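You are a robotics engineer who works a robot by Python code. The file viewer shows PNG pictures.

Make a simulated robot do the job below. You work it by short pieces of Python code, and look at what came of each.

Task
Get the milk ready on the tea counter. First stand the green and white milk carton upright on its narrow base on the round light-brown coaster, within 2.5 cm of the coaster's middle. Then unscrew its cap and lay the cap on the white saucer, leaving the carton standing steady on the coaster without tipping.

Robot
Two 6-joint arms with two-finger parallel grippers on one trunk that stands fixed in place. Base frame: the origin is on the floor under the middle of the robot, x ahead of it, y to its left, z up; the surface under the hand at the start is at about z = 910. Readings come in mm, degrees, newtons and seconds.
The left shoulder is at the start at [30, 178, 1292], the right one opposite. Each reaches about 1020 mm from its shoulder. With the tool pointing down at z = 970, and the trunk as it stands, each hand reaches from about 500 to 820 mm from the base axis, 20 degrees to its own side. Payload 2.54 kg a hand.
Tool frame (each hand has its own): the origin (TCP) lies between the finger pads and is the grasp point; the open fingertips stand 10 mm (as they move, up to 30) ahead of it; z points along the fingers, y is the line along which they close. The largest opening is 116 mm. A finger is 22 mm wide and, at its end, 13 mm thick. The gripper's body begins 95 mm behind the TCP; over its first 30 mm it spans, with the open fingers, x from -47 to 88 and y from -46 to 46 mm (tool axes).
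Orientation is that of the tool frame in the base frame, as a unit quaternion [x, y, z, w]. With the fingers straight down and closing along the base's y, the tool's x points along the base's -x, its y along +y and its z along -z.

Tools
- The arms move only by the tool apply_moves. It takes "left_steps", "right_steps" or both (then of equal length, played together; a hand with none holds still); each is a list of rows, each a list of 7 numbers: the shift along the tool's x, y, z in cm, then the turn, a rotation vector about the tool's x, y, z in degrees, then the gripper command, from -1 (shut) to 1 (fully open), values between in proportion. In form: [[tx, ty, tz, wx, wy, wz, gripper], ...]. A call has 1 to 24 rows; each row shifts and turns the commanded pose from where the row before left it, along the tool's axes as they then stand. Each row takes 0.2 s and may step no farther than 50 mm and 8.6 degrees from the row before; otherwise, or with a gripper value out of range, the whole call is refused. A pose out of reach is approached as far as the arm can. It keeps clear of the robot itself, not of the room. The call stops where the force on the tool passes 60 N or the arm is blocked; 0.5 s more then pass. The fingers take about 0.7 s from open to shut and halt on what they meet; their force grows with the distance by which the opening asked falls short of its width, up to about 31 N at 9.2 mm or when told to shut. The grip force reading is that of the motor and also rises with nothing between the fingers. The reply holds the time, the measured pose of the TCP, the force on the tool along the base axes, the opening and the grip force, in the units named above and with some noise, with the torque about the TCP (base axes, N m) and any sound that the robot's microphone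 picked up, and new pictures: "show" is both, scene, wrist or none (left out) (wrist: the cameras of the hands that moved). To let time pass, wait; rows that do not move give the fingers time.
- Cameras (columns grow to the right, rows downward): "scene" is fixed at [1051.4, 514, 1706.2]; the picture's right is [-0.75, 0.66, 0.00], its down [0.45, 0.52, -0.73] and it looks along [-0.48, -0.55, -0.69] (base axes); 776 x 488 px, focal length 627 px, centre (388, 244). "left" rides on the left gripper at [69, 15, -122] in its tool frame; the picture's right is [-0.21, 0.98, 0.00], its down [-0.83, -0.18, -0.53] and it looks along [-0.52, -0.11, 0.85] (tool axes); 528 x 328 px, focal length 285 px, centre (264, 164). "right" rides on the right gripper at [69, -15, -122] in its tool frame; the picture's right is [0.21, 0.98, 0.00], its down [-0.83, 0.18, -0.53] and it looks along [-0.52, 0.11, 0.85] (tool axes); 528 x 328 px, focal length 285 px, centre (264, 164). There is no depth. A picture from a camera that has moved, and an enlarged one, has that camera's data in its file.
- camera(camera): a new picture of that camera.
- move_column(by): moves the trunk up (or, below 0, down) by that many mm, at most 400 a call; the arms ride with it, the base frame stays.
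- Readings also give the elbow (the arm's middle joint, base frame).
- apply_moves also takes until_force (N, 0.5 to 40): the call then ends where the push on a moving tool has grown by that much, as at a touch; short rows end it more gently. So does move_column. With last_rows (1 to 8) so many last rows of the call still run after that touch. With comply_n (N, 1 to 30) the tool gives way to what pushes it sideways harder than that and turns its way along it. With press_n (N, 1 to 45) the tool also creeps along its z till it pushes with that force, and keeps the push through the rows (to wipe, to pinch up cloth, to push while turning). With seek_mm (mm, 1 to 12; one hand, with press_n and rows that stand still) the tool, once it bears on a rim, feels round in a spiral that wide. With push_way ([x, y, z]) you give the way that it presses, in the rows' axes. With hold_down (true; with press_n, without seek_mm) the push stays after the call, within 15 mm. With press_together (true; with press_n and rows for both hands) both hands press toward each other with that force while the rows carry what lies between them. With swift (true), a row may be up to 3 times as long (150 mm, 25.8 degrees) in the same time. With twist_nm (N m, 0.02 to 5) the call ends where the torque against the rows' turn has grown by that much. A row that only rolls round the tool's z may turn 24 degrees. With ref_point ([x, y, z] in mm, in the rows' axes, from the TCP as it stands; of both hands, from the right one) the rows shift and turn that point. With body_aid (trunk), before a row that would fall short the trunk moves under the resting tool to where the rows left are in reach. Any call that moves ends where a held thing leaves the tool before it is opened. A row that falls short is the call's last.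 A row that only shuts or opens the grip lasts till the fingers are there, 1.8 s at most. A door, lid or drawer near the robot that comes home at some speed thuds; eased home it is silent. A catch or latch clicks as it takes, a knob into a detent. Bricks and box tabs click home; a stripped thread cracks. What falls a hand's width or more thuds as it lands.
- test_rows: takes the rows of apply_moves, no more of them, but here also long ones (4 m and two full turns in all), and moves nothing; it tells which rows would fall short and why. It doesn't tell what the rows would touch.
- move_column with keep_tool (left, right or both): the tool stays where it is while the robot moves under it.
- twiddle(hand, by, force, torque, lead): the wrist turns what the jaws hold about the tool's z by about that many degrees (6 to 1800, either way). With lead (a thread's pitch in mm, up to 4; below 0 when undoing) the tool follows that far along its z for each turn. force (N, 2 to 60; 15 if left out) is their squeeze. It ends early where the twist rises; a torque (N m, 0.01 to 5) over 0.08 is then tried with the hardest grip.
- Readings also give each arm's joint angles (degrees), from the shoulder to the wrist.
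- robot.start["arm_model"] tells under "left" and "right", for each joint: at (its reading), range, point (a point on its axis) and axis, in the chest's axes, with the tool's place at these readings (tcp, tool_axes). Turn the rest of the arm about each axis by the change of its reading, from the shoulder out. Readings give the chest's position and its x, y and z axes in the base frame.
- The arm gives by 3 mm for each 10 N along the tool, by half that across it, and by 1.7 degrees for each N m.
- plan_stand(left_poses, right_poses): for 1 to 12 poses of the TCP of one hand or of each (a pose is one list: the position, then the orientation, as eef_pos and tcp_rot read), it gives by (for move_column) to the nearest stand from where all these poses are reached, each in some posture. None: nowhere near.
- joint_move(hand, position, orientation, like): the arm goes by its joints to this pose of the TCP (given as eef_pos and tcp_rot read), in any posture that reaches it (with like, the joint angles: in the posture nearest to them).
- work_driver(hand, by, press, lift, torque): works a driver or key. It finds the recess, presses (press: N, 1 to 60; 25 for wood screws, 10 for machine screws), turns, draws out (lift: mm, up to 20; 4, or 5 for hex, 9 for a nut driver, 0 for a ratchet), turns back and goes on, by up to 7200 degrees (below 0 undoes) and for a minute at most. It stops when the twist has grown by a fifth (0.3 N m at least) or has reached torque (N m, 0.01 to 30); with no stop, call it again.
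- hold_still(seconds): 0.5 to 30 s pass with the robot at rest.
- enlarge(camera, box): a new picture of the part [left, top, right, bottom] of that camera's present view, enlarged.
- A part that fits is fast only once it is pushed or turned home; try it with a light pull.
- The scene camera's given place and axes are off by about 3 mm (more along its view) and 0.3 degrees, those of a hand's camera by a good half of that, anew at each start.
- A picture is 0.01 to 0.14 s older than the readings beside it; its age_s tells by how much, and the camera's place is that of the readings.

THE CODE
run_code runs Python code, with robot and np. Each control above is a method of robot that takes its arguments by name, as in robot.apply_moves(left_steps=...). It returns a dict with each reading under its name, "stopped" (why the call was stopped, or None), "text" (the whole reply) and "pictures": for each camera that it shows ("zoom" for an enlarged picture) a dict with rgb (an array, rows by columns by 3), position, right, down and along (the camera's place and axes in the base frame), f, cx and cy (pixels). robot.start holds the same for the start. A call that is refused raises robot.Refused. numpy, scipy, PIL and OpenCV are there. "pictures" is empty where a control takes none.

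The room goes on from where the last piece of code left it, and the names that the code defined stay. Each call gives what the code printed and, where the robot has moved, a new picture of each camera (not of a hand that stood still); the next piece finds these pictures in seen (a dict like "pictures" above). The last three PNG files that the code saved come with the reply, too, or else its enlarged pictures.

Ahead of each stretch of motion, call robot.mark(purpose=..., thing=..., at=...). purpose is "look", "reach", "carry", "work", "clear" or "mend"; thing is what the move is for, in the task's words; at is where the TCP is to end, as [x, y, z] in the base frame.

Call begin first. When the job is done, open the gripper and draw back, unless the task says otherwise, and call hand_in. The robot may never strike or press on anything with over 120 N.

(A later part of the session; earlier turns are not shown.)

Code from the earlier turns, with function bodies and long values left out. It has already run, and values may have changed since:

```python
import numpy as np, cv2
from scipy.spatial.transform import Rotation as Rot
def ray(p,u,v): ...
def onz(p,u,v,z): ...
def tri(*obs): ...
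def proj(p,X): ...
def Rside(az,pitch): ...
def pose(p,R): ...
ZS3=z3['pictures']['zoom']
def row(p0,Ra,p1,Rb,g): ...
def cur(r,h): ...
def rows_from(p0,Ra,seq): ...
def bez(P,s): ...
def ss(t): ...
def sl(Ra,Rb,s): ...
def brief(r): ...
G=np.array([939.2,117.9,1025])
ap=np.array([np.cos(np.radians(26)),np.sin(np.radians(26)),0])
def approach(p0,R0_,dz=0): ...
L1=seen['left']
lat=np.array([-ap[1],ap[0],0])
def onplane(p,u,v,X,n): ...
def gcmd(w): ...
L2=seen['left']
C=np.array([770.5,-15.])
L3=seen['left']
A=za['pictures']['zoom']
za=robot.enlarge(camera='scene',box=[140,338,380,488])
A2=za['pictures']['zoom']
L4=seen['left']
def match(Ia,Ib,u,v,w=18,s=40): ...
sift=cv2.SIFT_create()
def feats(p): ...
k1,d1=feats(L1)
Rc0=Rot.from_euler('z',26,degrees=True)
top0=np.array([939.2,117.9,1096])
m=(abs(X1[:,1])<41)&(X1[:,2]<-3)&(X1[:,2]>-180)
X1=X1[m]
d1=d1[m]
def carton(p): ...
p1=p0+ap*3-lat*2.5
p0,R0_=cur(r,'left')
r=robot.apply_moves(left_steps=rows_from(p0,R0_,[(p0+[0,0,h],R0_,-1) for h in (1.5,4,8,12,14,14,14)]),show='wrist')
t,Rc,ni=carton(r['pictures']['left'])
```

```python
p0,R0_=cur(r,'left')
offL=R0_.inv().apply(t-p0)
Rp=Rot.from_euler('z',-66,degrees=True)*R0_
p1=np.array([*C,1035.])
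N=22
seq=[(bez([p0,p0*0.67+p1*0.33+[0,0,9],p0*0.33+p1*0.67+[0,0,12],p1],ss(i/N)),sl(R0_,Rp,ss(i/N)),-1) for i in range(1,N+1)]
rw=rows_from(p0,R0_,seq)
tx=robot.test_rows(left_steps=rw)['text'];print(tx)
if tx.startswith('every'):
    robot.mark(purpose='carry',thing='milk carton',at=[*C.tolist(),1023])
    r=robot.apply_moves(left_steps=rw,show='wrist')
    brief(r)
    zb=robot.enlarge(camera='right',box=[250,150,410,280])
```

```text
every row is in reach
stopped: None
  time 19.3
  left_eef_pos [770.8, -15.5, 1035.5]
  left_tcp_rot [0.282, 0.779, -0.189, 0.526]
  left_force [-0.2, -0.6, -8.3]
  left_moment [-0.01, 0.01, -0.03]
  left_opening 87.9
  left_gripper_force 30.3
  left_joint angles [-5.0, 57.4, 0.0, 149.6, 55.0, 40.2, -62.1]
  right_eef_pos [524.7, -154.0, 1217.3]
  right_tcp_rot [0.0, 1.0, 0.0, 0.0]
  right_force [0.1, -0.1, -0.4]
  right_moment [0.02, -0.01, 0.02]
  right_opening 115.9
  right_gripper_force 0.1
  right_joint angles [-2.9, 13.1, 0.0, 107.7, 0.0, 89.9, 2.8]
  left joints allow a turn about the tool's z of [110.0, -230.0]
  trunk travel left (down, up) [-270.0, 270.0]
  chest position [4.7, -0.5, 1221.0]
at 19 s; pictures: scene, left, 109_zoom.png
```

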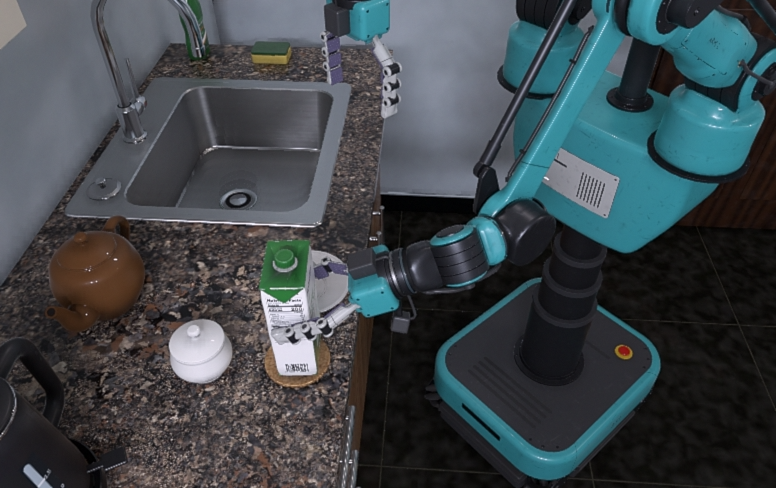

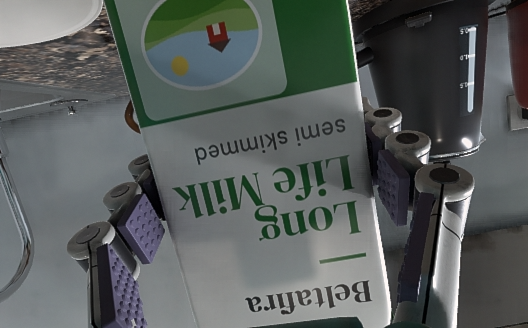

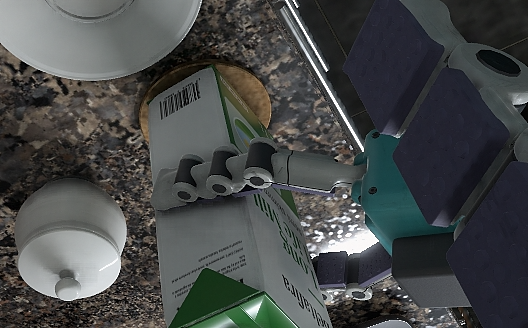

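```python
t,Rc,ni=carton(r['pictures']['left']);print(t,Rc.as_euler('ZYX',degrees=True),ni)
robot.mark(purpose='carry',thing='milk carton',at=[*C.tolist(),1023])
r=robot.move_column(by=65,keep_tool='both')
brief(r)
t,Rc,ni=carton(robot.camera(camera='left')['pictures']['left']);print(t,Rc.as_euler('ZYX',degrees=True),ni)
```

```text
[ 768.2  -15.  1112.8] [-39.9  -0.    0. ] 241
stopped: None
  time 20.9
  left_eef_pos [770.3, -16.3, 1034.8]
  left_tcp_rot [0.286, 0.778, -0.192, 0.525]
  left_force [0.1, -0.5, -7.3]
  left_moment [-0.03, 0.0, 0.01]
  left_opening 87.9
  left_gripper_force 30.7
  left_joint angles [-4.8, 66.9, 0.0, 154.8, 55.4, 40.8, -62.7]
  right_eef_pos [525.8, -153.8, 1217.5]
  right_tcp_rot [0.001, 1.0, 0.0, 0.0]
  right_force [0.2, -0.3, -0.7]
  right_moment [0.01, -0.02, 0.0]
  right_opening 115.9
  right_gripper_force 0.1
  right_joint angles [-2.8, 17.3, 0.0, 118.9, 0.0, 89.9, 2.8]
  trunk travel left (down, up) [-335.0, 205.0]
  chest position [6.6, -0.1, 1285.8]
[ 769.5  -14.4 1113.3] [-40.3  -0.   -0.2] 247
at 21 s; pictures: scene
```

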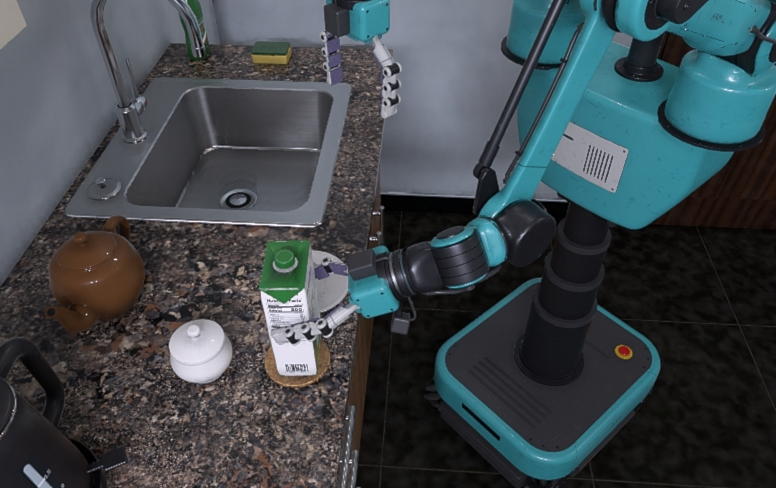

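```python
p0,R0_=cur(r,'left')
robot.mark(purpose='carry',thing='milk carton',at=[772,-16,1023])
seq=[(p0+[min(2,h/3),0,-h],R0_,-1) for h in (3,6,8,9.5,11,12,13,14,15,16,17,18)]
r=robot.apply_moves(left_steps=rows_from(p0,R0_,seq),until_force=6,show='wrist')
brief(r)
t,Rc,ni=carton(r['pictures']['left']);print(t,Rc.as_euler('ZYX',degrees=True),ni)
za=robot.enlarge(camera='scene',box=[220,220,350,302])
zs=robot.enlarge(camera='scene',box=[232,315,362,397])
zb=robot.enlarge(camera='right',box=[250,150,410,328])
```

```text
stopped: stopped in row 9 (left hand): the force on the tool changed by as much as was asked; the commanded pose now lies on the row's line, as far along as the tool got
  time 23.3
  left_eef_pos [772.6, -15.6, 1023.7]
  left_tcp_rot [0.286, 0.777, -0.191, 0.527]
  left_force [-0.2, 0.2, -5.0]
  left_moment [0.02, -0.07, 0.04]
  left_opening 87.9
  left_gripper_force 30.0
  left_joint angles [-4.9, 68.7, 0.0, 155.2, 55.6, 40.6, -63.0]
  right_eef_pos [525.4, -153.4, 1218.0]
  right_tcp_rot [0.0, 1.0, 0.0, 0.0]
  right_force [-0.8, -0.9, -0.3]
  right_moment [0.01, 0.01, 0.01]
  right_opening 115.9
  right_gripper_force 0.0
  right_joint angles [-2.9, 17.3, 0.0, 118.9, 0.0, 89.9, 2.8]
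  left joints allow a turn about the tool's z of [110.0, -230.0]
  trunk travel left (down, up) [-335.0, 205.0]
  chest position [6.1, -0.1, 1285.8]
  stopped in row 9 (left hand) the force on the tool changed by as much as was asked; the commanded pose now lies on the row's line, as far along as the tool got
[ 771.   -15.3 1101.1] [-40.1  -0.2   0.1] 251
at 23 s; pictures: scene, left, 115_zoom.png, 116_zoom.png, 117_zoom.png
```

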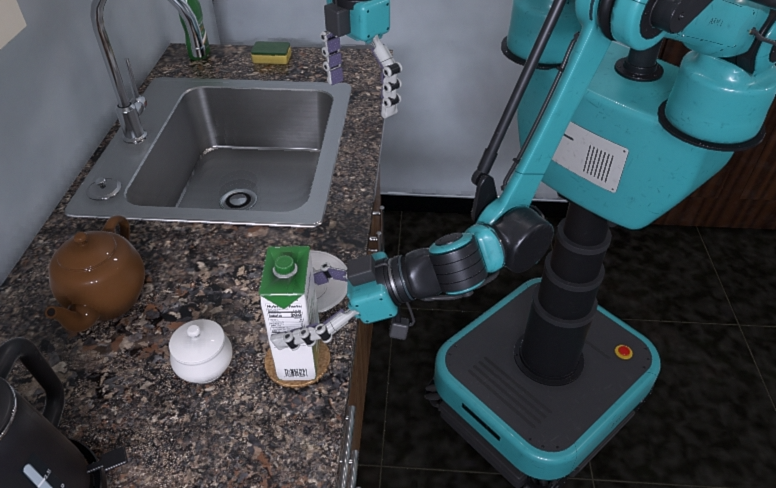

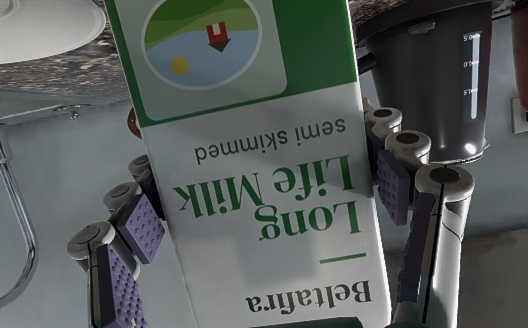

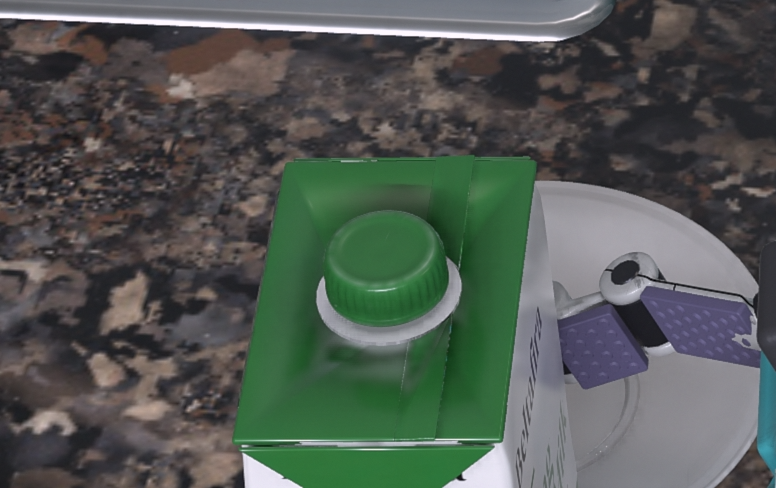

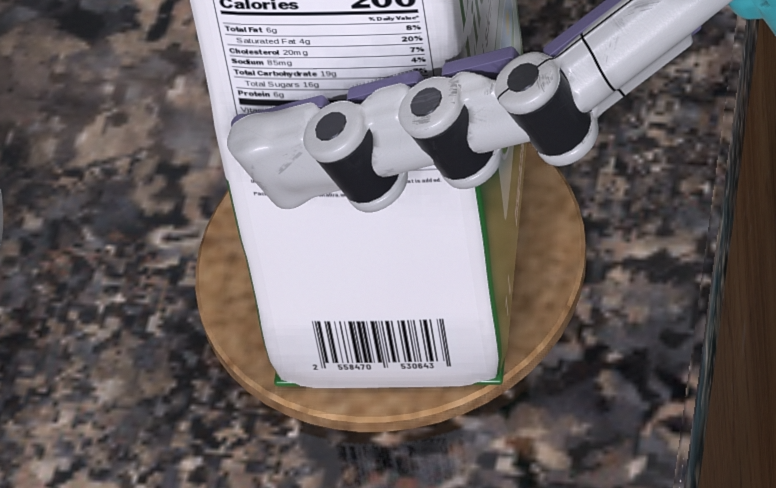

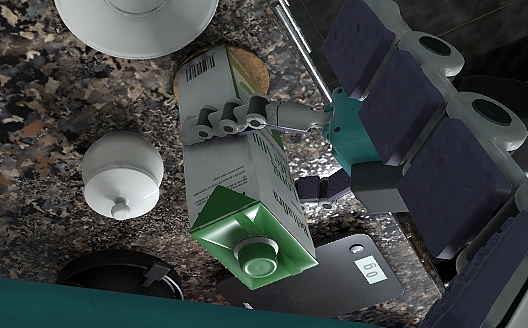

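```python
A=za['pictures']['zoom'];B=zb['pictures']['zoom']
cap,res=tri((A,384,249),(B,260,267));print('cap',cap,res)
for s,q in [((285,161),(191,233)),((536,158),(256,200)),((502,442),(318,262)),((234,441),(251,289))]: print(tri((A,*s),(B,*q)))
pr,Rr=cur(r,'right');pl,Rl=cur(r,'left')
Rd=Rside(0,90);H=np.array([cap[0],cap[1],1164.]);N=12
rs=rows_from(pr,Rr,[(bez([pr,pr*0.5+H*0.5+[0,0,25],H+[-15,-8,40],H],ss(i/N)),sl(Rr,Rd,ss(i/N)),gcmd(116-72*min(1,i/8))) for i in range(1,N+1)])
ls=rows_from(pl,Rl,[(pl-[0,0,1.2*min(1,i/3)],Rl,-1) for i in range(1,N+1)])
tx=robot.test_rows(left_steps=ls,right_steps=rs)['text'];print(tx)
if tx.startswith('every'):
    robot.mark(purpose='reach',thing='cap',at=[float(cap[0]),float(cap[1]),1135])
    r=robot.apply_moves(left_steps=ls,right_steps=rs)
    brief(r)
    za=robot.enlarge(camera='scene',box=[205,200,365,300])
    zb=robot.enlarge(camera='right',box=[164,60,364,200])
```

```text
cap [ 769.3  -17.2 1117.5] [0.3, 0.3]
(array([ 763.1,  -68.5, 1103.2]), [1.2, 1.2])
(array([ 718.8,  -33.5, 1102.5]), [0.9, 0.9])
(array([ 776.1,   34.1, 1101.6]), [0.1, 0.1])
(array([ 819.7,   -3.9, 1101.9]), [0.2, 0.2])
every row is in reach
stopped: None
  time 26.7
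  left_eef_pos [772.2, -15.2, 1023.6]
  left_tcp_rot [0.285, 0.776, -0.191, 0.529]
  left_force [0.2, 0.6, -0.4]
  left_moment [0.01, -0.06, 0.01]
  left_opening 87.9
  left_gripper_force 30.2
  left_joint angles [-4.9, 68.7, 0.0, 155.4, 55.8, 40.5, -63.1]
  right_eef_pos [768.6, -18.1, 1165.0]
  right_tcp_rot [0.001, 1.0, 0.001, -0.001]
  right_force [0.8, 0.2, -0.9]
  right_moment [-0.03, 0.02, 0.03]
  right_opening 44.0
  right_gripper_force 0.1
  right_joint angles [-12.3, 66.3, 0.0, 92.4, 0.1, 89.9, 12.3]
  left joints allow a turn about the tool's z of [110.0, -230.0]
  right joints allow a turn about the tool's z of [160.0, -180.0]
  trunk travel left (down, up) [-335.0, 205.0]
  chest position [6.7, 0.4, 1285.8]
at 27 s; pictures: scene, right, 121_zoom.png, 122_zoom.png
```

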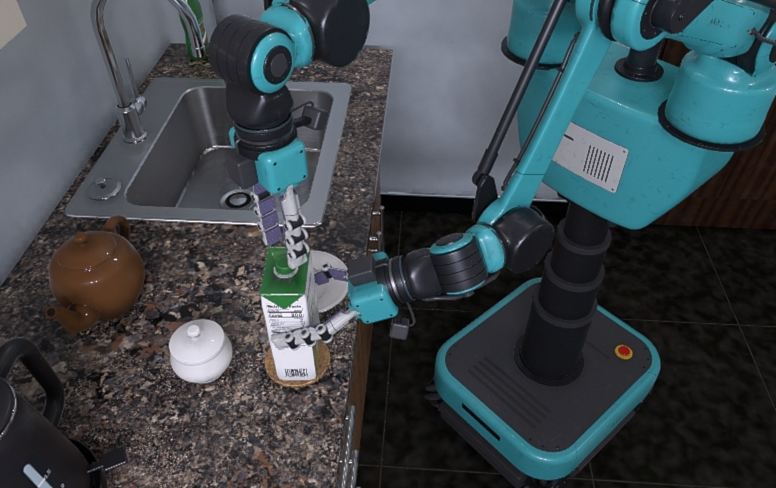

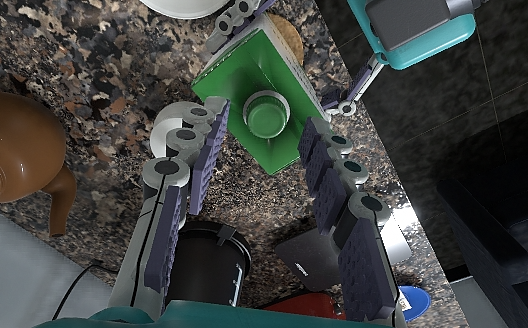

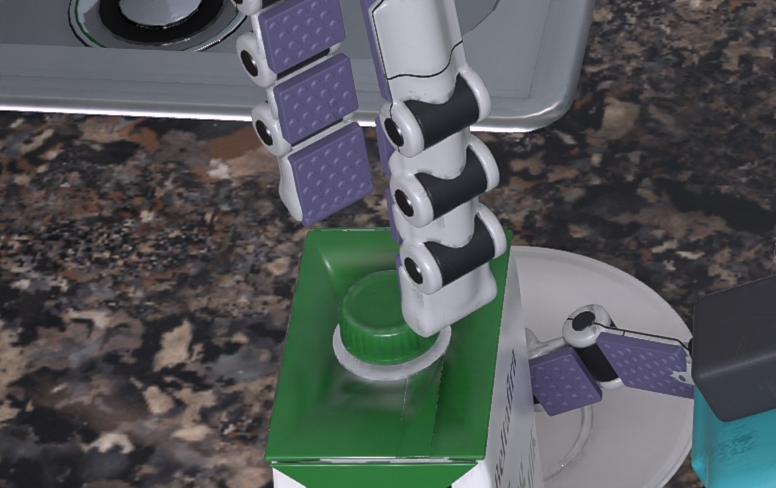

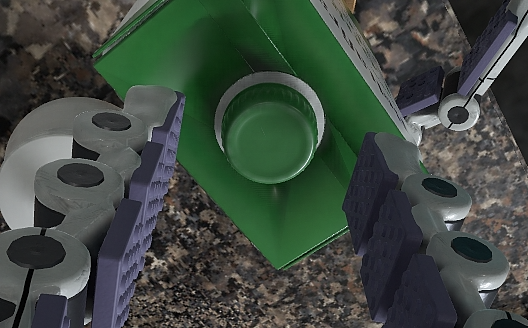

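```python
A3=za['pictures']['zoom'];B3=zb['pictures']['zoom']
pr,Rr=cur(r,'right')
print('cap top',tri((A,384,249),(B3,269,142)),tri((B,260,267),(B3,269,142)))
print('flange',tri((A3,392,337),(B3,269.5,121)))
for s,q in [((511,231),None),((308,231),(92,62)),((267,459),(281,269))]:
    if q: print(tri((A3,*s),(B3,*q)))
# finger pad tip corners on plane y=-22
for uv in [(306,226),(372,193)]:
    X=onplane(A3,*uv,pr+[0,-22,0],np.array([0,1.,0]));print('tip scene',X-pr)
print('tip tri',tri((A3,372,193),(B3,184,93))[0]-pr)
print('tip hand',onplane(B3,184,93,pr+[0,-22,0],np.array([0,1.,0]))-pr,onplane(B3,366,133,pr+[0,22,0],np.array([0,1.,0]))-pr)
print('cap dia',np.linalg.norm(onz(B3,224,140,1116)-onz(B3,315,142,1116)))
print('cam in tool',Rr.inv().apply(B3['position']-pr))
```

```text
cap top (array([ 770.1,  -15.5, 1119.3]), [0.3, 0.3]) (array([ 771.7,  -15.2, 1115.3]), [0.4, 0.4])
flange (array([ 769.6,  -15.4, 1105.3]), [0.4, 0.4])
(array([ 763.5,  -67. , 1104.5]), [0.3, 0.3])
(array([ 819.9,   -0.3, 1104.5]), [0.5, 0.5])
tip scene [  8.7 -22.  -30.3]
tip scene [-12.7 -22.  -31.2]
tip tri [-12.7 -21.4 -30.9]
tip hand [ -6.3 -22.  -48.7] [-15.4  22.  -22.9]
cap dia 25.18975373029654
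cam in tool [  69.8  -14.6 -122.5]
at 27 s; pictures: none, as the robot has not moved
```

```python
T=np.array([770.3,-15.5,1137.])
robot.mark(purpose='reach',thing='cap',at=T.tolist())
N=5
seq=[(np.r_[pr[:2]+(T-pr)[:2]*min(1,i/3),pr[2]+(T[2]-pr[2])*f],sl(Rr,Rd,i/N),gcmd(44)) for i,f in zip(range(1,N+1),(0.25,0.55,0.78,0.92,1))]
r=robot.apply_moves(right_steps=rows_from(pr,Rr,seq),until_force=5)
brief(r)
za=robot.enlarge(camera='scene',box=[220,220,350,302])
zb=robot.enlarge(camera='right',box=[184,80,344,190])
```

```text
stopped: None
  time 28.6
  left_eef_pos [772.2, -15.1, 1023.6]
  left_tcp_rot [0.286, 0.776, -0.192, 0.529]
  left_force [0.8, -0.1, -1.2]
  left_moment [0.03, -0.03, -0.01]
  left_opening 87.9
  left_gripper_force 30.4
  left_joint angles [-4.9, 68.7, 0.0, 155.4, 55.8, 40.5, -63.1]
  right_eef_pos [768.6, -14.4, 1137.3]
  right_tcp_rot [0.001, 1.0, 0.001, -0.001]
  right_force [0.2, 0.4, -0.5]
  right_moment [0.01, 0.0, 0.02]
  right_opening 44.0
  right_gripper_force 0.1
  right_joint angles [-12.5, 67.6, 0.0, 95.9, 0.1, 89.9, 12.5]
  right joints allow a turn about the tool's z of [160.0, -180.0]
  trunk travel left (down, up) [-335.0, 205.0]
  chest position [5.1, 1.4, 1285.3]
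at 29 s; pictures: scene, right, 125_zoom.png, 126_zoom.png
```

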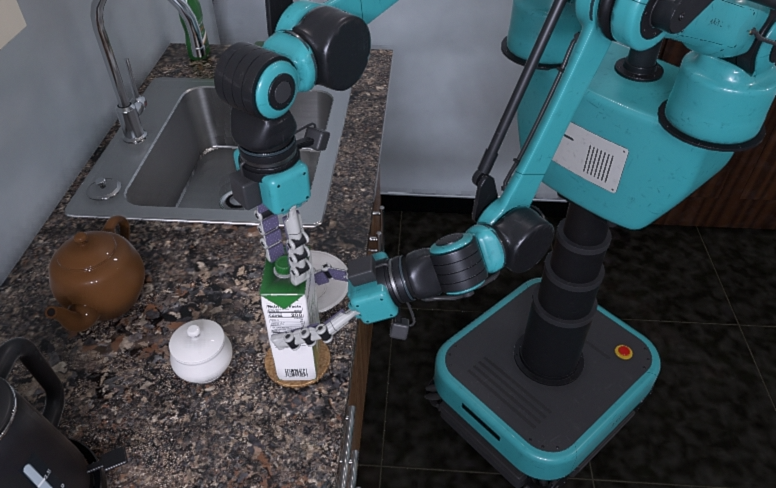

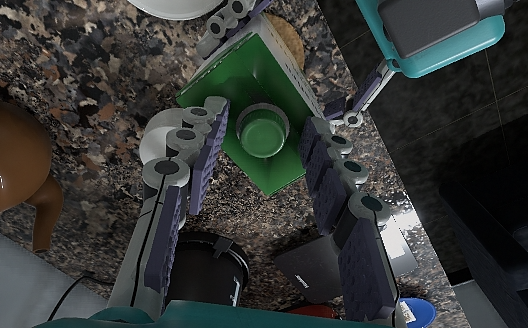

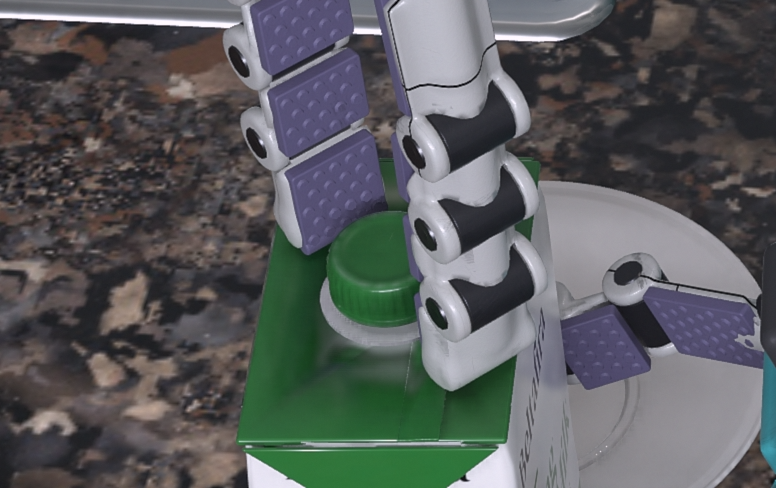

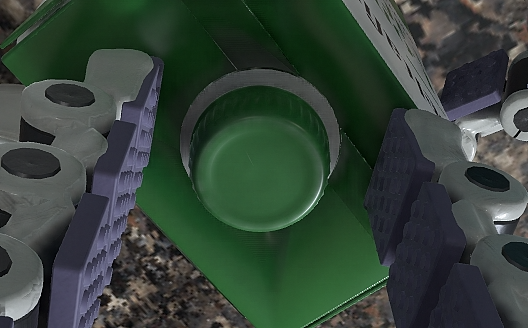

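```python
A4=za['pictures']['zoom'];B4=zb['pictures']['zoom']
pr,Rr=cur(r,'right')
X,res=tri((A4,387,250),(B4,259,172));print(X,res)
tcp_cam=B4['position']-Rr.apply([69,-15,-122]);print('tcp',pr,tcp_cam)
d=X-(pr+tcp_cam)/2;print('offset',d,'hand only',onz(B4,259,172,1117.5)-tcp_cam)
if np.linalg.norm(d[:2])>1.2:
    robot.mark(purpose='reach',thing='cap',at=(pr+[d[0],d[1],0]).tolist())
    r=robot.apply_moves(right_steps=rows_from(pr,Rr,[(pr+[d[0],d[1],0],Rr,gcmd(35))]))
    print(r['right_eef_pos'])
robot.mark(purpose='work',thing='cap',at=[float(X[0]),float(X[1]),1139])
r=robot.twiddle(hand='right',by=-180,force=31,torque=1.2,lead=-3)
brief(r)
za=robot.enlarge(camera='scene',box=[220,220,350,302])
zb=robot.enlarge(camera='right',box=[184,80,344,190])
```

```text
[ 770.   -15.4 1119.2] [0.2, 0.2]
tcp [ 768.6  -14.4 1137.3] [ 769.4  -15.  1137.6]
offset [  1.   -0.7 -18.3] hand only [  1.6  -0.3 -20.1]
[769.6, -14.4, 1138.2]
stopped: None
  time 42.0
  left_eef_pos [770.8, -16.3, 1023.9]
  left_tcp_rot [0.287, 0.776, -0.192, 0.529]
  left_force [-0.1, 0.0, -6.4]
  left_mean force [-0.34, -0.87, -4.68]
  left_moment [-0.02, -0.03, 0.01]
  left_opening 87.9
  left_gripper_force 30.6
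  left_joint angles [-4.9, 68.5, 0.0, 155.6, 55.8, 40.5, -63.2]
  right_eef_pos [771.2, -15.7, 1141.9]
  right_tcp_rot [0.0, 1.0, -0.005, -0.002]
  right_force [0.2, -0.2, 0.6]
  right_mean force [0.1, 0.87, -2.63]
  right_moment [0.0, -0.02, -0.01]
  right_opening 40.3
  right_gripper_force 0.1
  right_joint angles [-12.6, 68.5, 0.0, 94.3, -0.5, 90.2, 12.6]
  trunk travel left (down, up) [-334.0, 206.0]
  chest position [6.4, 0.7, 1284.9]
  fingers rolled -180.0
  strokes 3
at 42 s; pictures: scene, right, 130_zoom.png, 131_zoom.png
```

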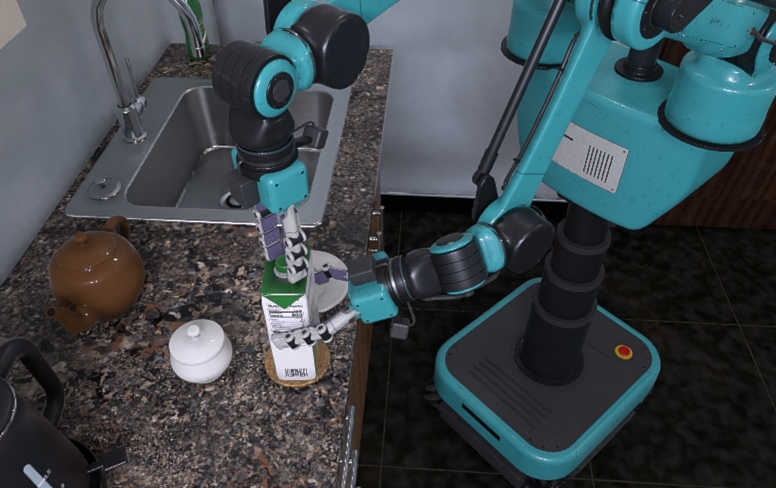

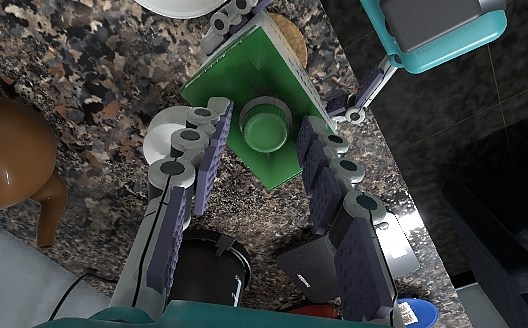

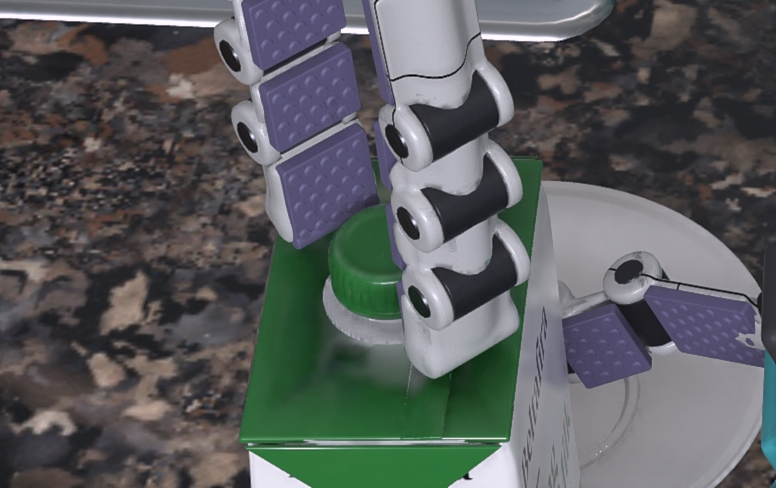

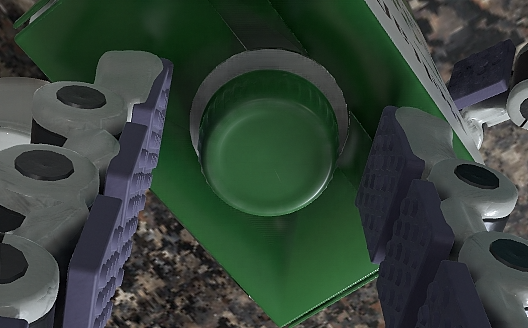

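```python
A5=za['pictures']['zoom'];B5=zb['pictures']['zoom']
pr,Rr=cur(r,'right');pl,Rl=cur(r,'left')
X,res=tri((A5,389,244),(B5,267,156));print(X,res)
tcp_cam=B5['position']-Rr.apply([69,-15,-122]);print('tcp',pr,tcp_cam)
d=X-(pr+tcp_cam)/2;print('offset',d)
dd=np.array([d[0],d[1],np.clip(d[2]+18.8,-2.5,0)])
robot.mark(purpose='work',thing='cap',at=(pr+dd+[0,0,4]).tolist())
r=robot.apply_moves(right_steps=rows_from(pr,Rr,[(pr+dd,Rd,gcmd(36))]),left_steps=rows_from(pl,Rl,[(pl-[0,0,0.8],Rl,-1)]))
print(r['right_eef_pos'],r['left_force'])
r=robot.twiddle(hand='right',by=-720,force=20,torque=1.2,lead=-3)
brief(r);print(r['text'][-400:])
za=robot.enlarge(camera='scene',box=[220,220,350,302])
zb=robot.enlarge(camera='right',box=[184,80,344,190])
```

```text
[ 769.1  -15.4 1120.5] [0.0, 0.0]
tcp [ 771.2  -15.7 1141.9] [ 771.7  -15.6 1140.2]
offset [ -2.3   0.3 -20.6]
[769.8, -16.1, 1139.3] [-0.6, 0.1, -5.7]
stopped: it has come off its thread and is still held
  time 49.5
  left_eef_pos [770.3, -16.1, 1023.8]
  left_tcp_rot [0.287, 0.776, -0.191, 0.528]
  left_force [-0.2, 0.3, -1.8]
  left_moment [0.04, 0.05, 0.03]
  left_opening 87.9
  left_gripper_force 30.2
  left_joint angles [-4.9, 68.5, 0.0, 155.5, 55.6, 40.5, -63.0]
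  right_eef_pos [773.0, -17.3, 1145.1]
  right_tcp_rot [0.985, -0.174, -0.001, 0.001]
  right_force [0.7, -0.5, -0.9]
  right_moment [0.01, -0.01, 0.04]
  right_opening 26.2
  right_gripper_force 31.0
  right_joint angles [-12.4, 68.2, 0.0, 93.9, -0.1, 89.8, -147.7]
  trunk travel left (down, up) [-334.0, 206.0]
  chest position [6.0, 0.7, 1284.9]
  fingers rolled -160.0
  strokes 2
0.04]
right_opening: 26.2
right_gripper_force: 31.0
right_joint angles: [-12.4, 68.2, 0.0, 93.9, -0.1, 89.8, -147.7]
right_elbow: [349.1, -106.9, 1420.8]
trunk travel left (down, up): [-334.0, 206.0]
chest position: [6.0, 0.7, 1284.9]
chest axes: [[1.0, 0.0, -0.0046], [0.0, 1.0, -0.0003], [0.0046, 0.0003, 1.0]]
fingers rolled: -160.0
strokes: 2
stopped: it has come off its thread and is still held
at 49 s; pictures: scene, right, 135_zoom.png, 136_zoom.png
```

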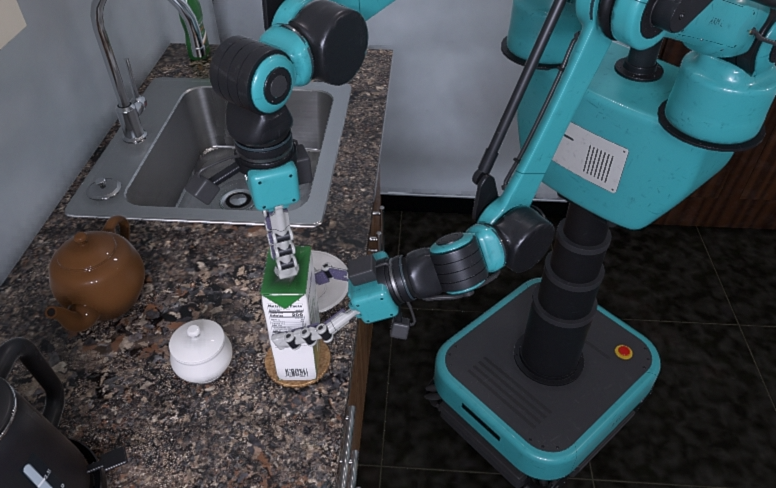

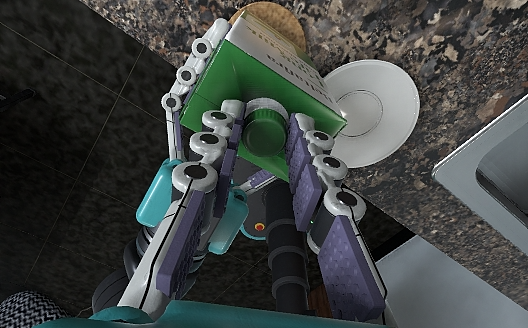

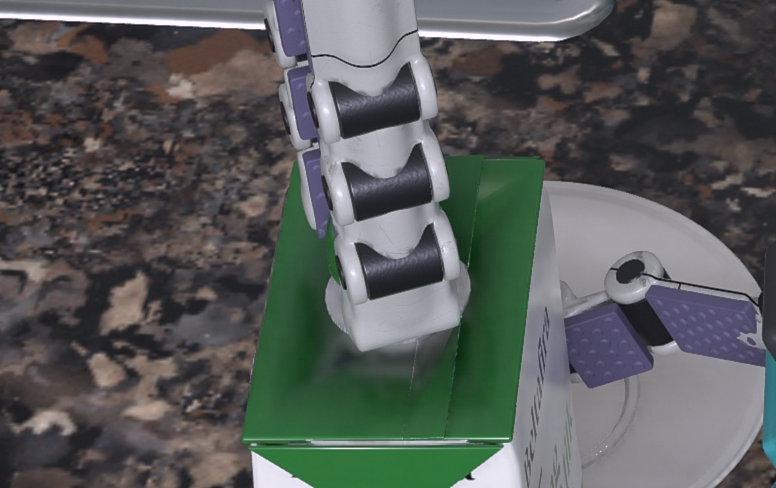

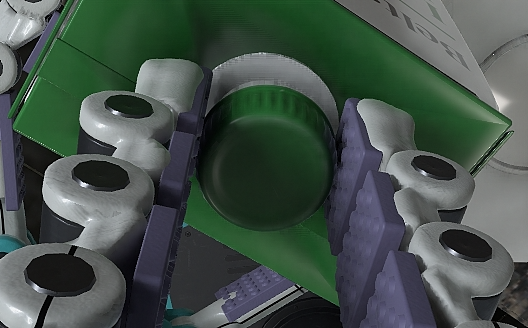

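```python
pr,Rr=cur(r,'right')
SA=np.array([676,-127.])
robot.mark(purpose='carry',thing='cap',at=[676,-127,947])
r=robot.apply_moves(right_steps=rows_from(pr,Rr,[(pr+[0,0,h],Rr,-1) for h in (3,7,12,17,22,27)]),until_force=5)
brief(r)
za=robot.enlarge(camera='scene',box=[220,210,350,292])
zb=robot.enlarge(camera='right',box=[184,60,344,170])
```

```text
stopped: None
  time 51.2
  left_eef_pos [770.3, -16.1, 1023.8]
  left_tcp_rot [0.287, 0.776, -0.191, 0.528]
  left_force [0.4, -0.6, -1.8]
  left_moment [0.02, 0.05, 0.0]
  left_opening 87.9
  left_gripper_force 30.3
  left_joint angles [-4.9, 68.5, 0.0, 155.5, 55.5, 40.6, -63.0]
  right_eef_pos [772.9, -17.4, 1173.8]
  right_tcp_rot [0.985, -0.174, -0.001, 0.001]
  right_force [0.1, -0.2, 0.1]
  right_moment [-0.02, 0.0, -0.01]
  right_opening 26.2
  right_gripper_force 31.2
  right_joint angles [-12.3, 67.7, 0.0, 89.7, -0.1, 89.8, -147.7]
  right joints allow a turn about the tool's z of [320.0, -20.0]
  trunk travel left (down, up) [-334.0, 206.0]
  chest position [5.9, 0.7, 1284.9]
at 51 s; pictures: scene, right, 139_zoom.png, 140_zoom.png
```

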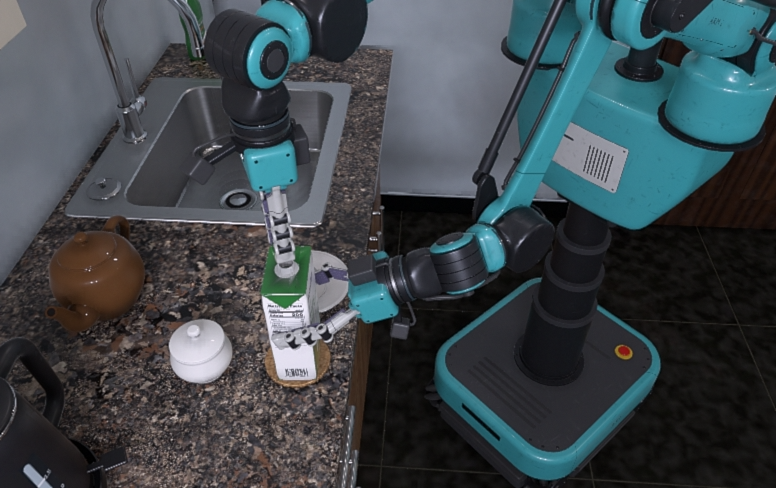

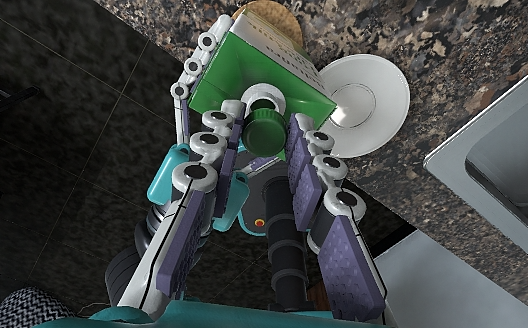

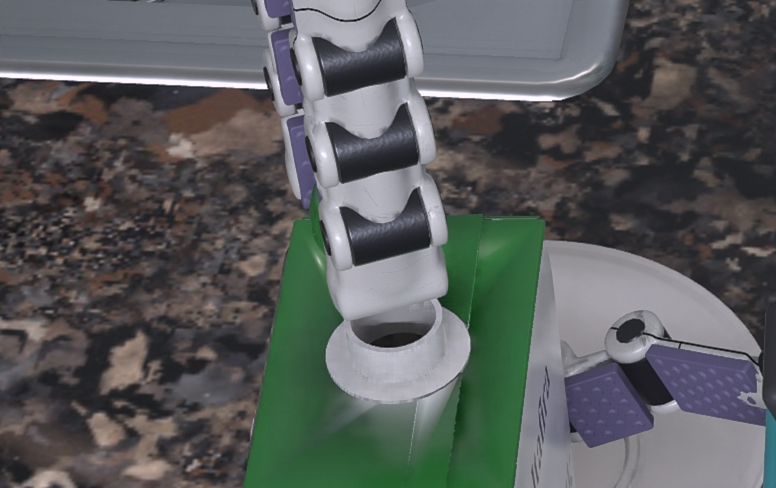

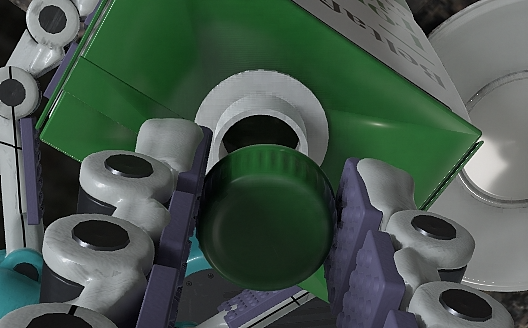

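```python
pr,Rr=cur(r,'right');pl,Rl=cur(r,'left')
Rs=Rside(50,90);print(Rs.apply([1,0,0]))
E=np.array([*SA,962.]);N=20
P=[pr,pr+[-75,-90,25],np.array([SA[0]-10,SA[1]-12,1170]),np.array([*SA,1080]),E]
seq=[(bez(P,ss(i/N)),sl(Rr,Rs,min(1,i/14)),-1) for i in range(1,N+1)]
for p,_,_ in seq: print(p,round(np.linalg.norm(p[:2]-[769,-16])))
rs=rows_from(pr,Rr,seq)
back=Rl.apply([0,0,-135])
ls=rows_from(pl,Rl,[(pl+back*ss((i-5)/11),Rl,1) for i in range(1,N+1)])
tx=robot.test_rows(left_steps=ls+[[0]*6+[1]],right_steps=rs+[[0,0,2.5,0,0,0,-1]])['text'];print(tx)
if tx.startswith('every'):
    robot.mark(purpose='carry',thing='cap',at=[676,-127,947])
    r=robot.apply_moves(left_steps=ls,right_steps=rs)
    brief(r)
    zb=robot.enlarge(camera='right',box=[164,40,364,180])
```

```text
[-0.6 -0.8 -0. ]
[ 770.7  -20.  1174.5] 4
[ 764.7  -27.2 1176.3] 12
[ 755.6  -38.  1178.7] 26
[ 744.5  -51.1 1180.7] 43
[ 732.3  -65.3 1181.5] 62
[ 720.   -79.5 1180.1] 80
[ 708.5  -92.6 1175.9] 98
[ 698.4 -103.9 1168.3] 113
[ 690.1 -113.  1157. ] 125
[ 683.8 -119.8 1141.9] 134
[ 679.5 -124.3 1123.5] 140
[ 676.8 -126.8 1102.2] 144
[ 675.6 -128.  1078.9] 146
[ 675.2 -128.2 1054.9] 146
[ 675.3 -127.9 1031.2] 146
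[ 675.6 -127.5 1009.1] 145
[ 675.8 -127.2  990. ] 145
[ 676.  -127.1  975.1] 145
[ 676.  -127.   965.4] 145
[ 676. -127.  962.] 145
every row is in reach
stopped: None
  time 57.0
  left_eef_pos [674.6, 64.3, 1072.9]
  left_tcp_rot [0.286, 0.777, -0.191, 0.527]
  left_force [-0.7, 0.0, 0.2]
  left_moment [0.01, 0.0, -0.01]
  left_opening 115.7
  left_gripper_force 0.1
  left_joint angles [4.0, 55.9, 0.0, 166.6, 60.3, 48.2, -69.6]
  right_eef_pos [675.2, -127.1, 961.2]
  right_tcp_rot [-0.424, 0.905, 0.001, 0.002]
  right_force [-0.4, -0.6, -0.9]
  right_moment [0.0, -0.04, 0.02]
  right_opening 26.2
  right_gripper_force 31.1
  right_joint angles [-4.5, 63.3, 0.0, 136.2, 0.0, 89.6, -45.7]
  left joints allow a turn about the tool's z of [100.0, -240.0]
  right joints allow a turn about the tool's z of [210.0, -120.0]
  trunk travel left (down, up) [-334.0, 206.0]
  chest position [5.0, -0.1, 1286.3]
at 57 s; pictures: scene, right, left, 144_zoom.png
```

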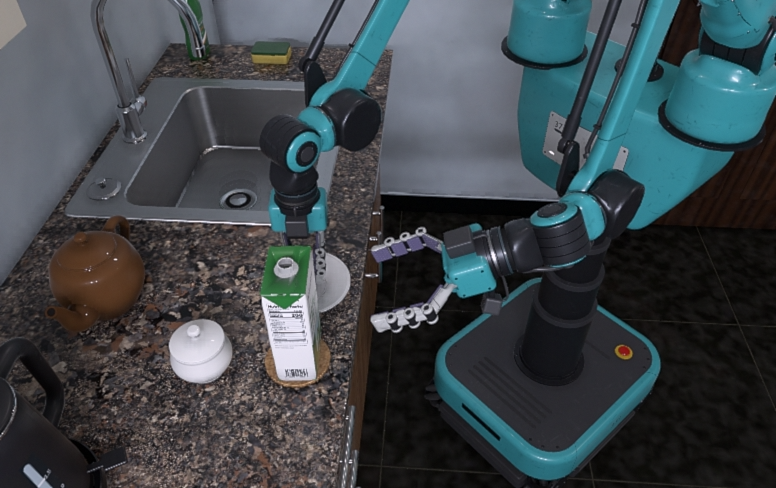

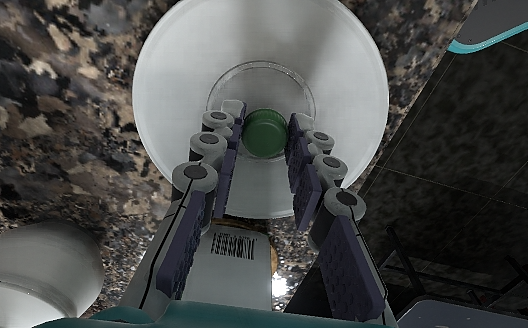

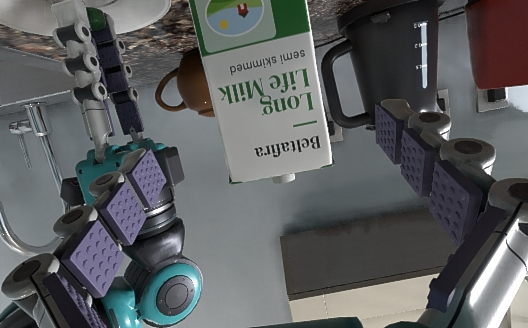

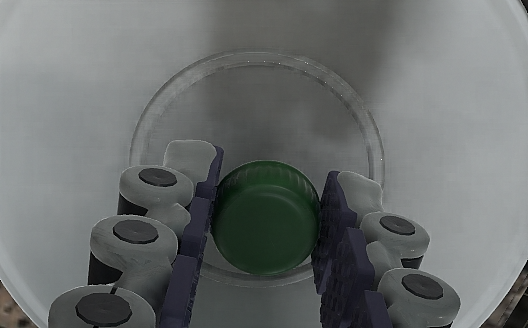

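```python
B6=zb['pictures']['zoom'];print('well',tri((ZS3,363,147),(B6,257,168)))
pr,Rr=cur(r,'right')
robot.mark(purpose='carry',thing='cap',at=[676,-127,947])
r=robot.apply_moves(right_steps=rows_from(pr,Rr,[(pr-[0,0,h],Rr,-1) for h in (4,8,10,11.5,13,14.5,16,17.5,19,20.5,22)]),until_force=3)
brief(r)
zb=robot.enlarge(camera='right',box=[164,60,364,200])
zc=robot.enlarge(camera='left',box=[20,0,180,100])
```

```text
well (array([ 675.9, -129.3,  910.2]), [1.2, 1.2])
stopped: stopped in row 9 (right hand): the force on the tool changed by as much as was asked; the commanded pose now lies on the row's line, as far along as the tool got
  time 59.3
  left_eef_pos [674.6, 64.3, 1072.9]
  left_tcp_rot [0.286, 0.777, -0.191, 0.527]
  left_force [0.1, 0.4, 0.3]
  left_moment [-0.02, -0.01, 0.02]
  left_opening 115.7
  left_gripper_force 0.0
  left_joint angles [4.0, 55.9, 0.0, 166.6, 60.3, 48.2, -69.6]
  right_eef_pos [676.0, -127.1, 947.0]
  right_tcp_rot [-0.424, 0.905, 0.0, 0.003]
  right_force [0.3, 0.5, 0.2]
  right_moment [0.0, 0.01, -0.02]
  right_opening 26.2
  right_gripper_force 30.9
  right_joint angles [-4.5, 65.2, 0.0, 137.3, 0.0, 89.5, -45.7]
  right joints allow a turn about the tool's z of [210.0, -120.0]
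  trunk travel left (down, up) [-335.0, 205.0]
  chest position [4.9, -0.1, 1286.3]
  stopped in row 9 (right hand) the force on the tool changed by as much as was asked; the commanded pose now lies on the row's line, as far along as the tool got
at 59 s; pictures: scene, right, 147_zoom.png, 148_zoom.png
```

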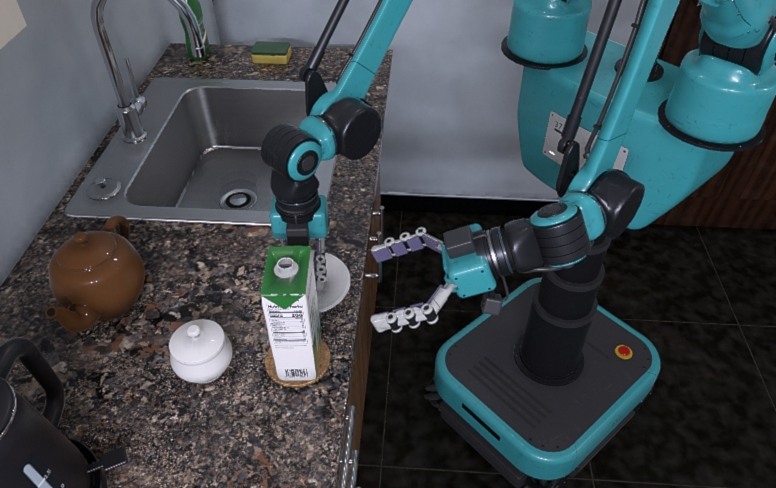

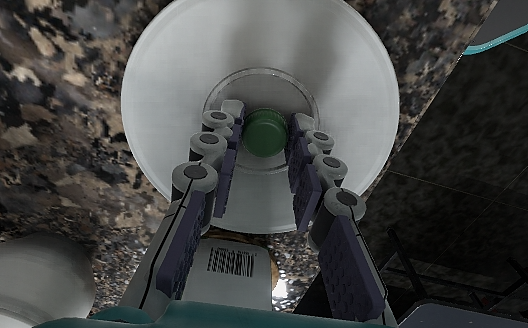

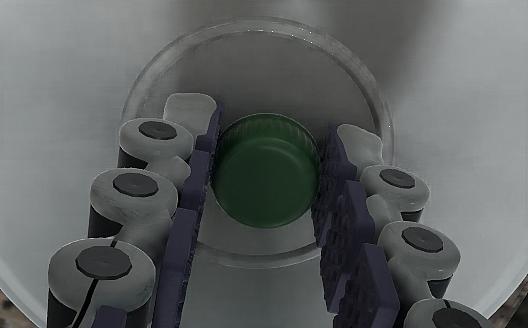

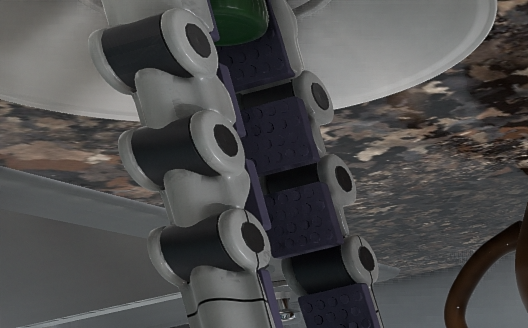

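```python
pr,Rr=cur(r,'right')
E=pr+[-55,-55,180];N=9
robot.mark(purpose='clear',thing='cap',at=E.tolist())
seq=[(pr,Rr,gcmd(44))]+[(bez([pr,pr+[0,0,90],E],ss(i/N)),Rr,gcmd(44+72*np.clip((i-3)/5,0,1))) for i in range(1,N+1)]
rs=rows_from(pr,Rr,seq);rs[0]=[0,0,0,0,0,0,gcmd(44)]
r=robot.apply_moves(right_steps=rs)
brief(r)
za=robot.enlarge(camera='scene',box=[150,225,430,401])
zb=robot.enlarge(camera='right',box=[144,60,384,260])
t,Rc,ni=carton(robot.camera(camera='left')['pictures']['left']);print(t,Rc.as_euler('ZYX',degrees=True),ni)
```

```text
stopped: None
  time 62.0
  left_eef_pos [674.7, 64.2, 1072.8]
  left_tcp_rot [0.287, 0.777, -0.192, 0.527]
  left_force [1.0, 0.6, 0.6]
  left_moment [0.0, -0.02, -0.01]
  left_opening 115.7
  left_gripper_force 0.1
  left_joint angles [4.0, 55.9, 0.0, 166.6, 60.3, 48.2, -69.6]
  right_eef_pos [621.4, -180.5, 1126.2]
  right_tcp_rot [-0.425, 0.905, 0.001, 0.002]
  right_force [0.8, -0.3, -0.4]
  right_moment [-0.01, -0.01, 0.0]
  right_opening 115.5
  right_gripper_force 0.0
  right_joint angles [0.3, 38.4, 0.0, 125.4, 0.1, 89.6, -50.6]
  right joints allow a turn about the tool's z of [220.0, -120.0]
  trunk travel left (down, up) [-335.0, 205.0]
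  chest position [4.5, -0.4, 1286.3]
[ 769.8  -14.  1102.1] [-39.7  -0.5   0.1] 105
at 62 s; pictures: scene, right, 151_zoom.png, 152_zoom.png
```

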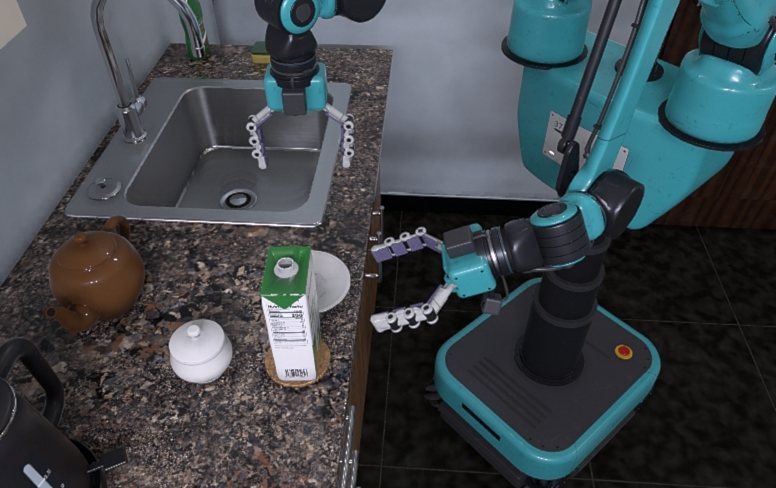

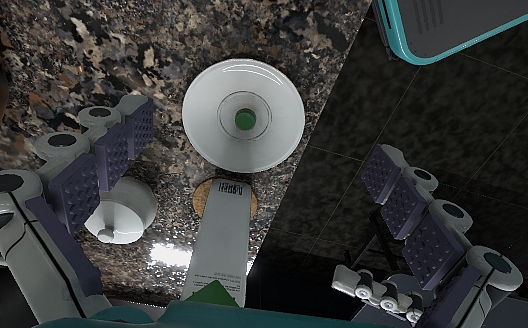

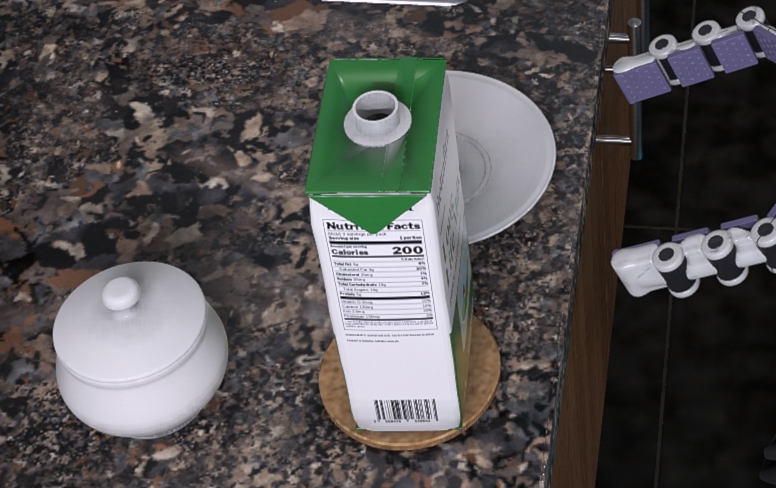

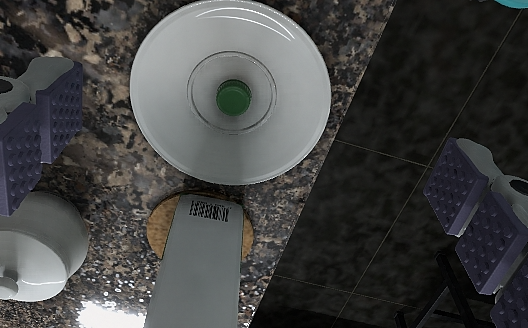

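Request:
hand_in()

```text
Handed in.
```

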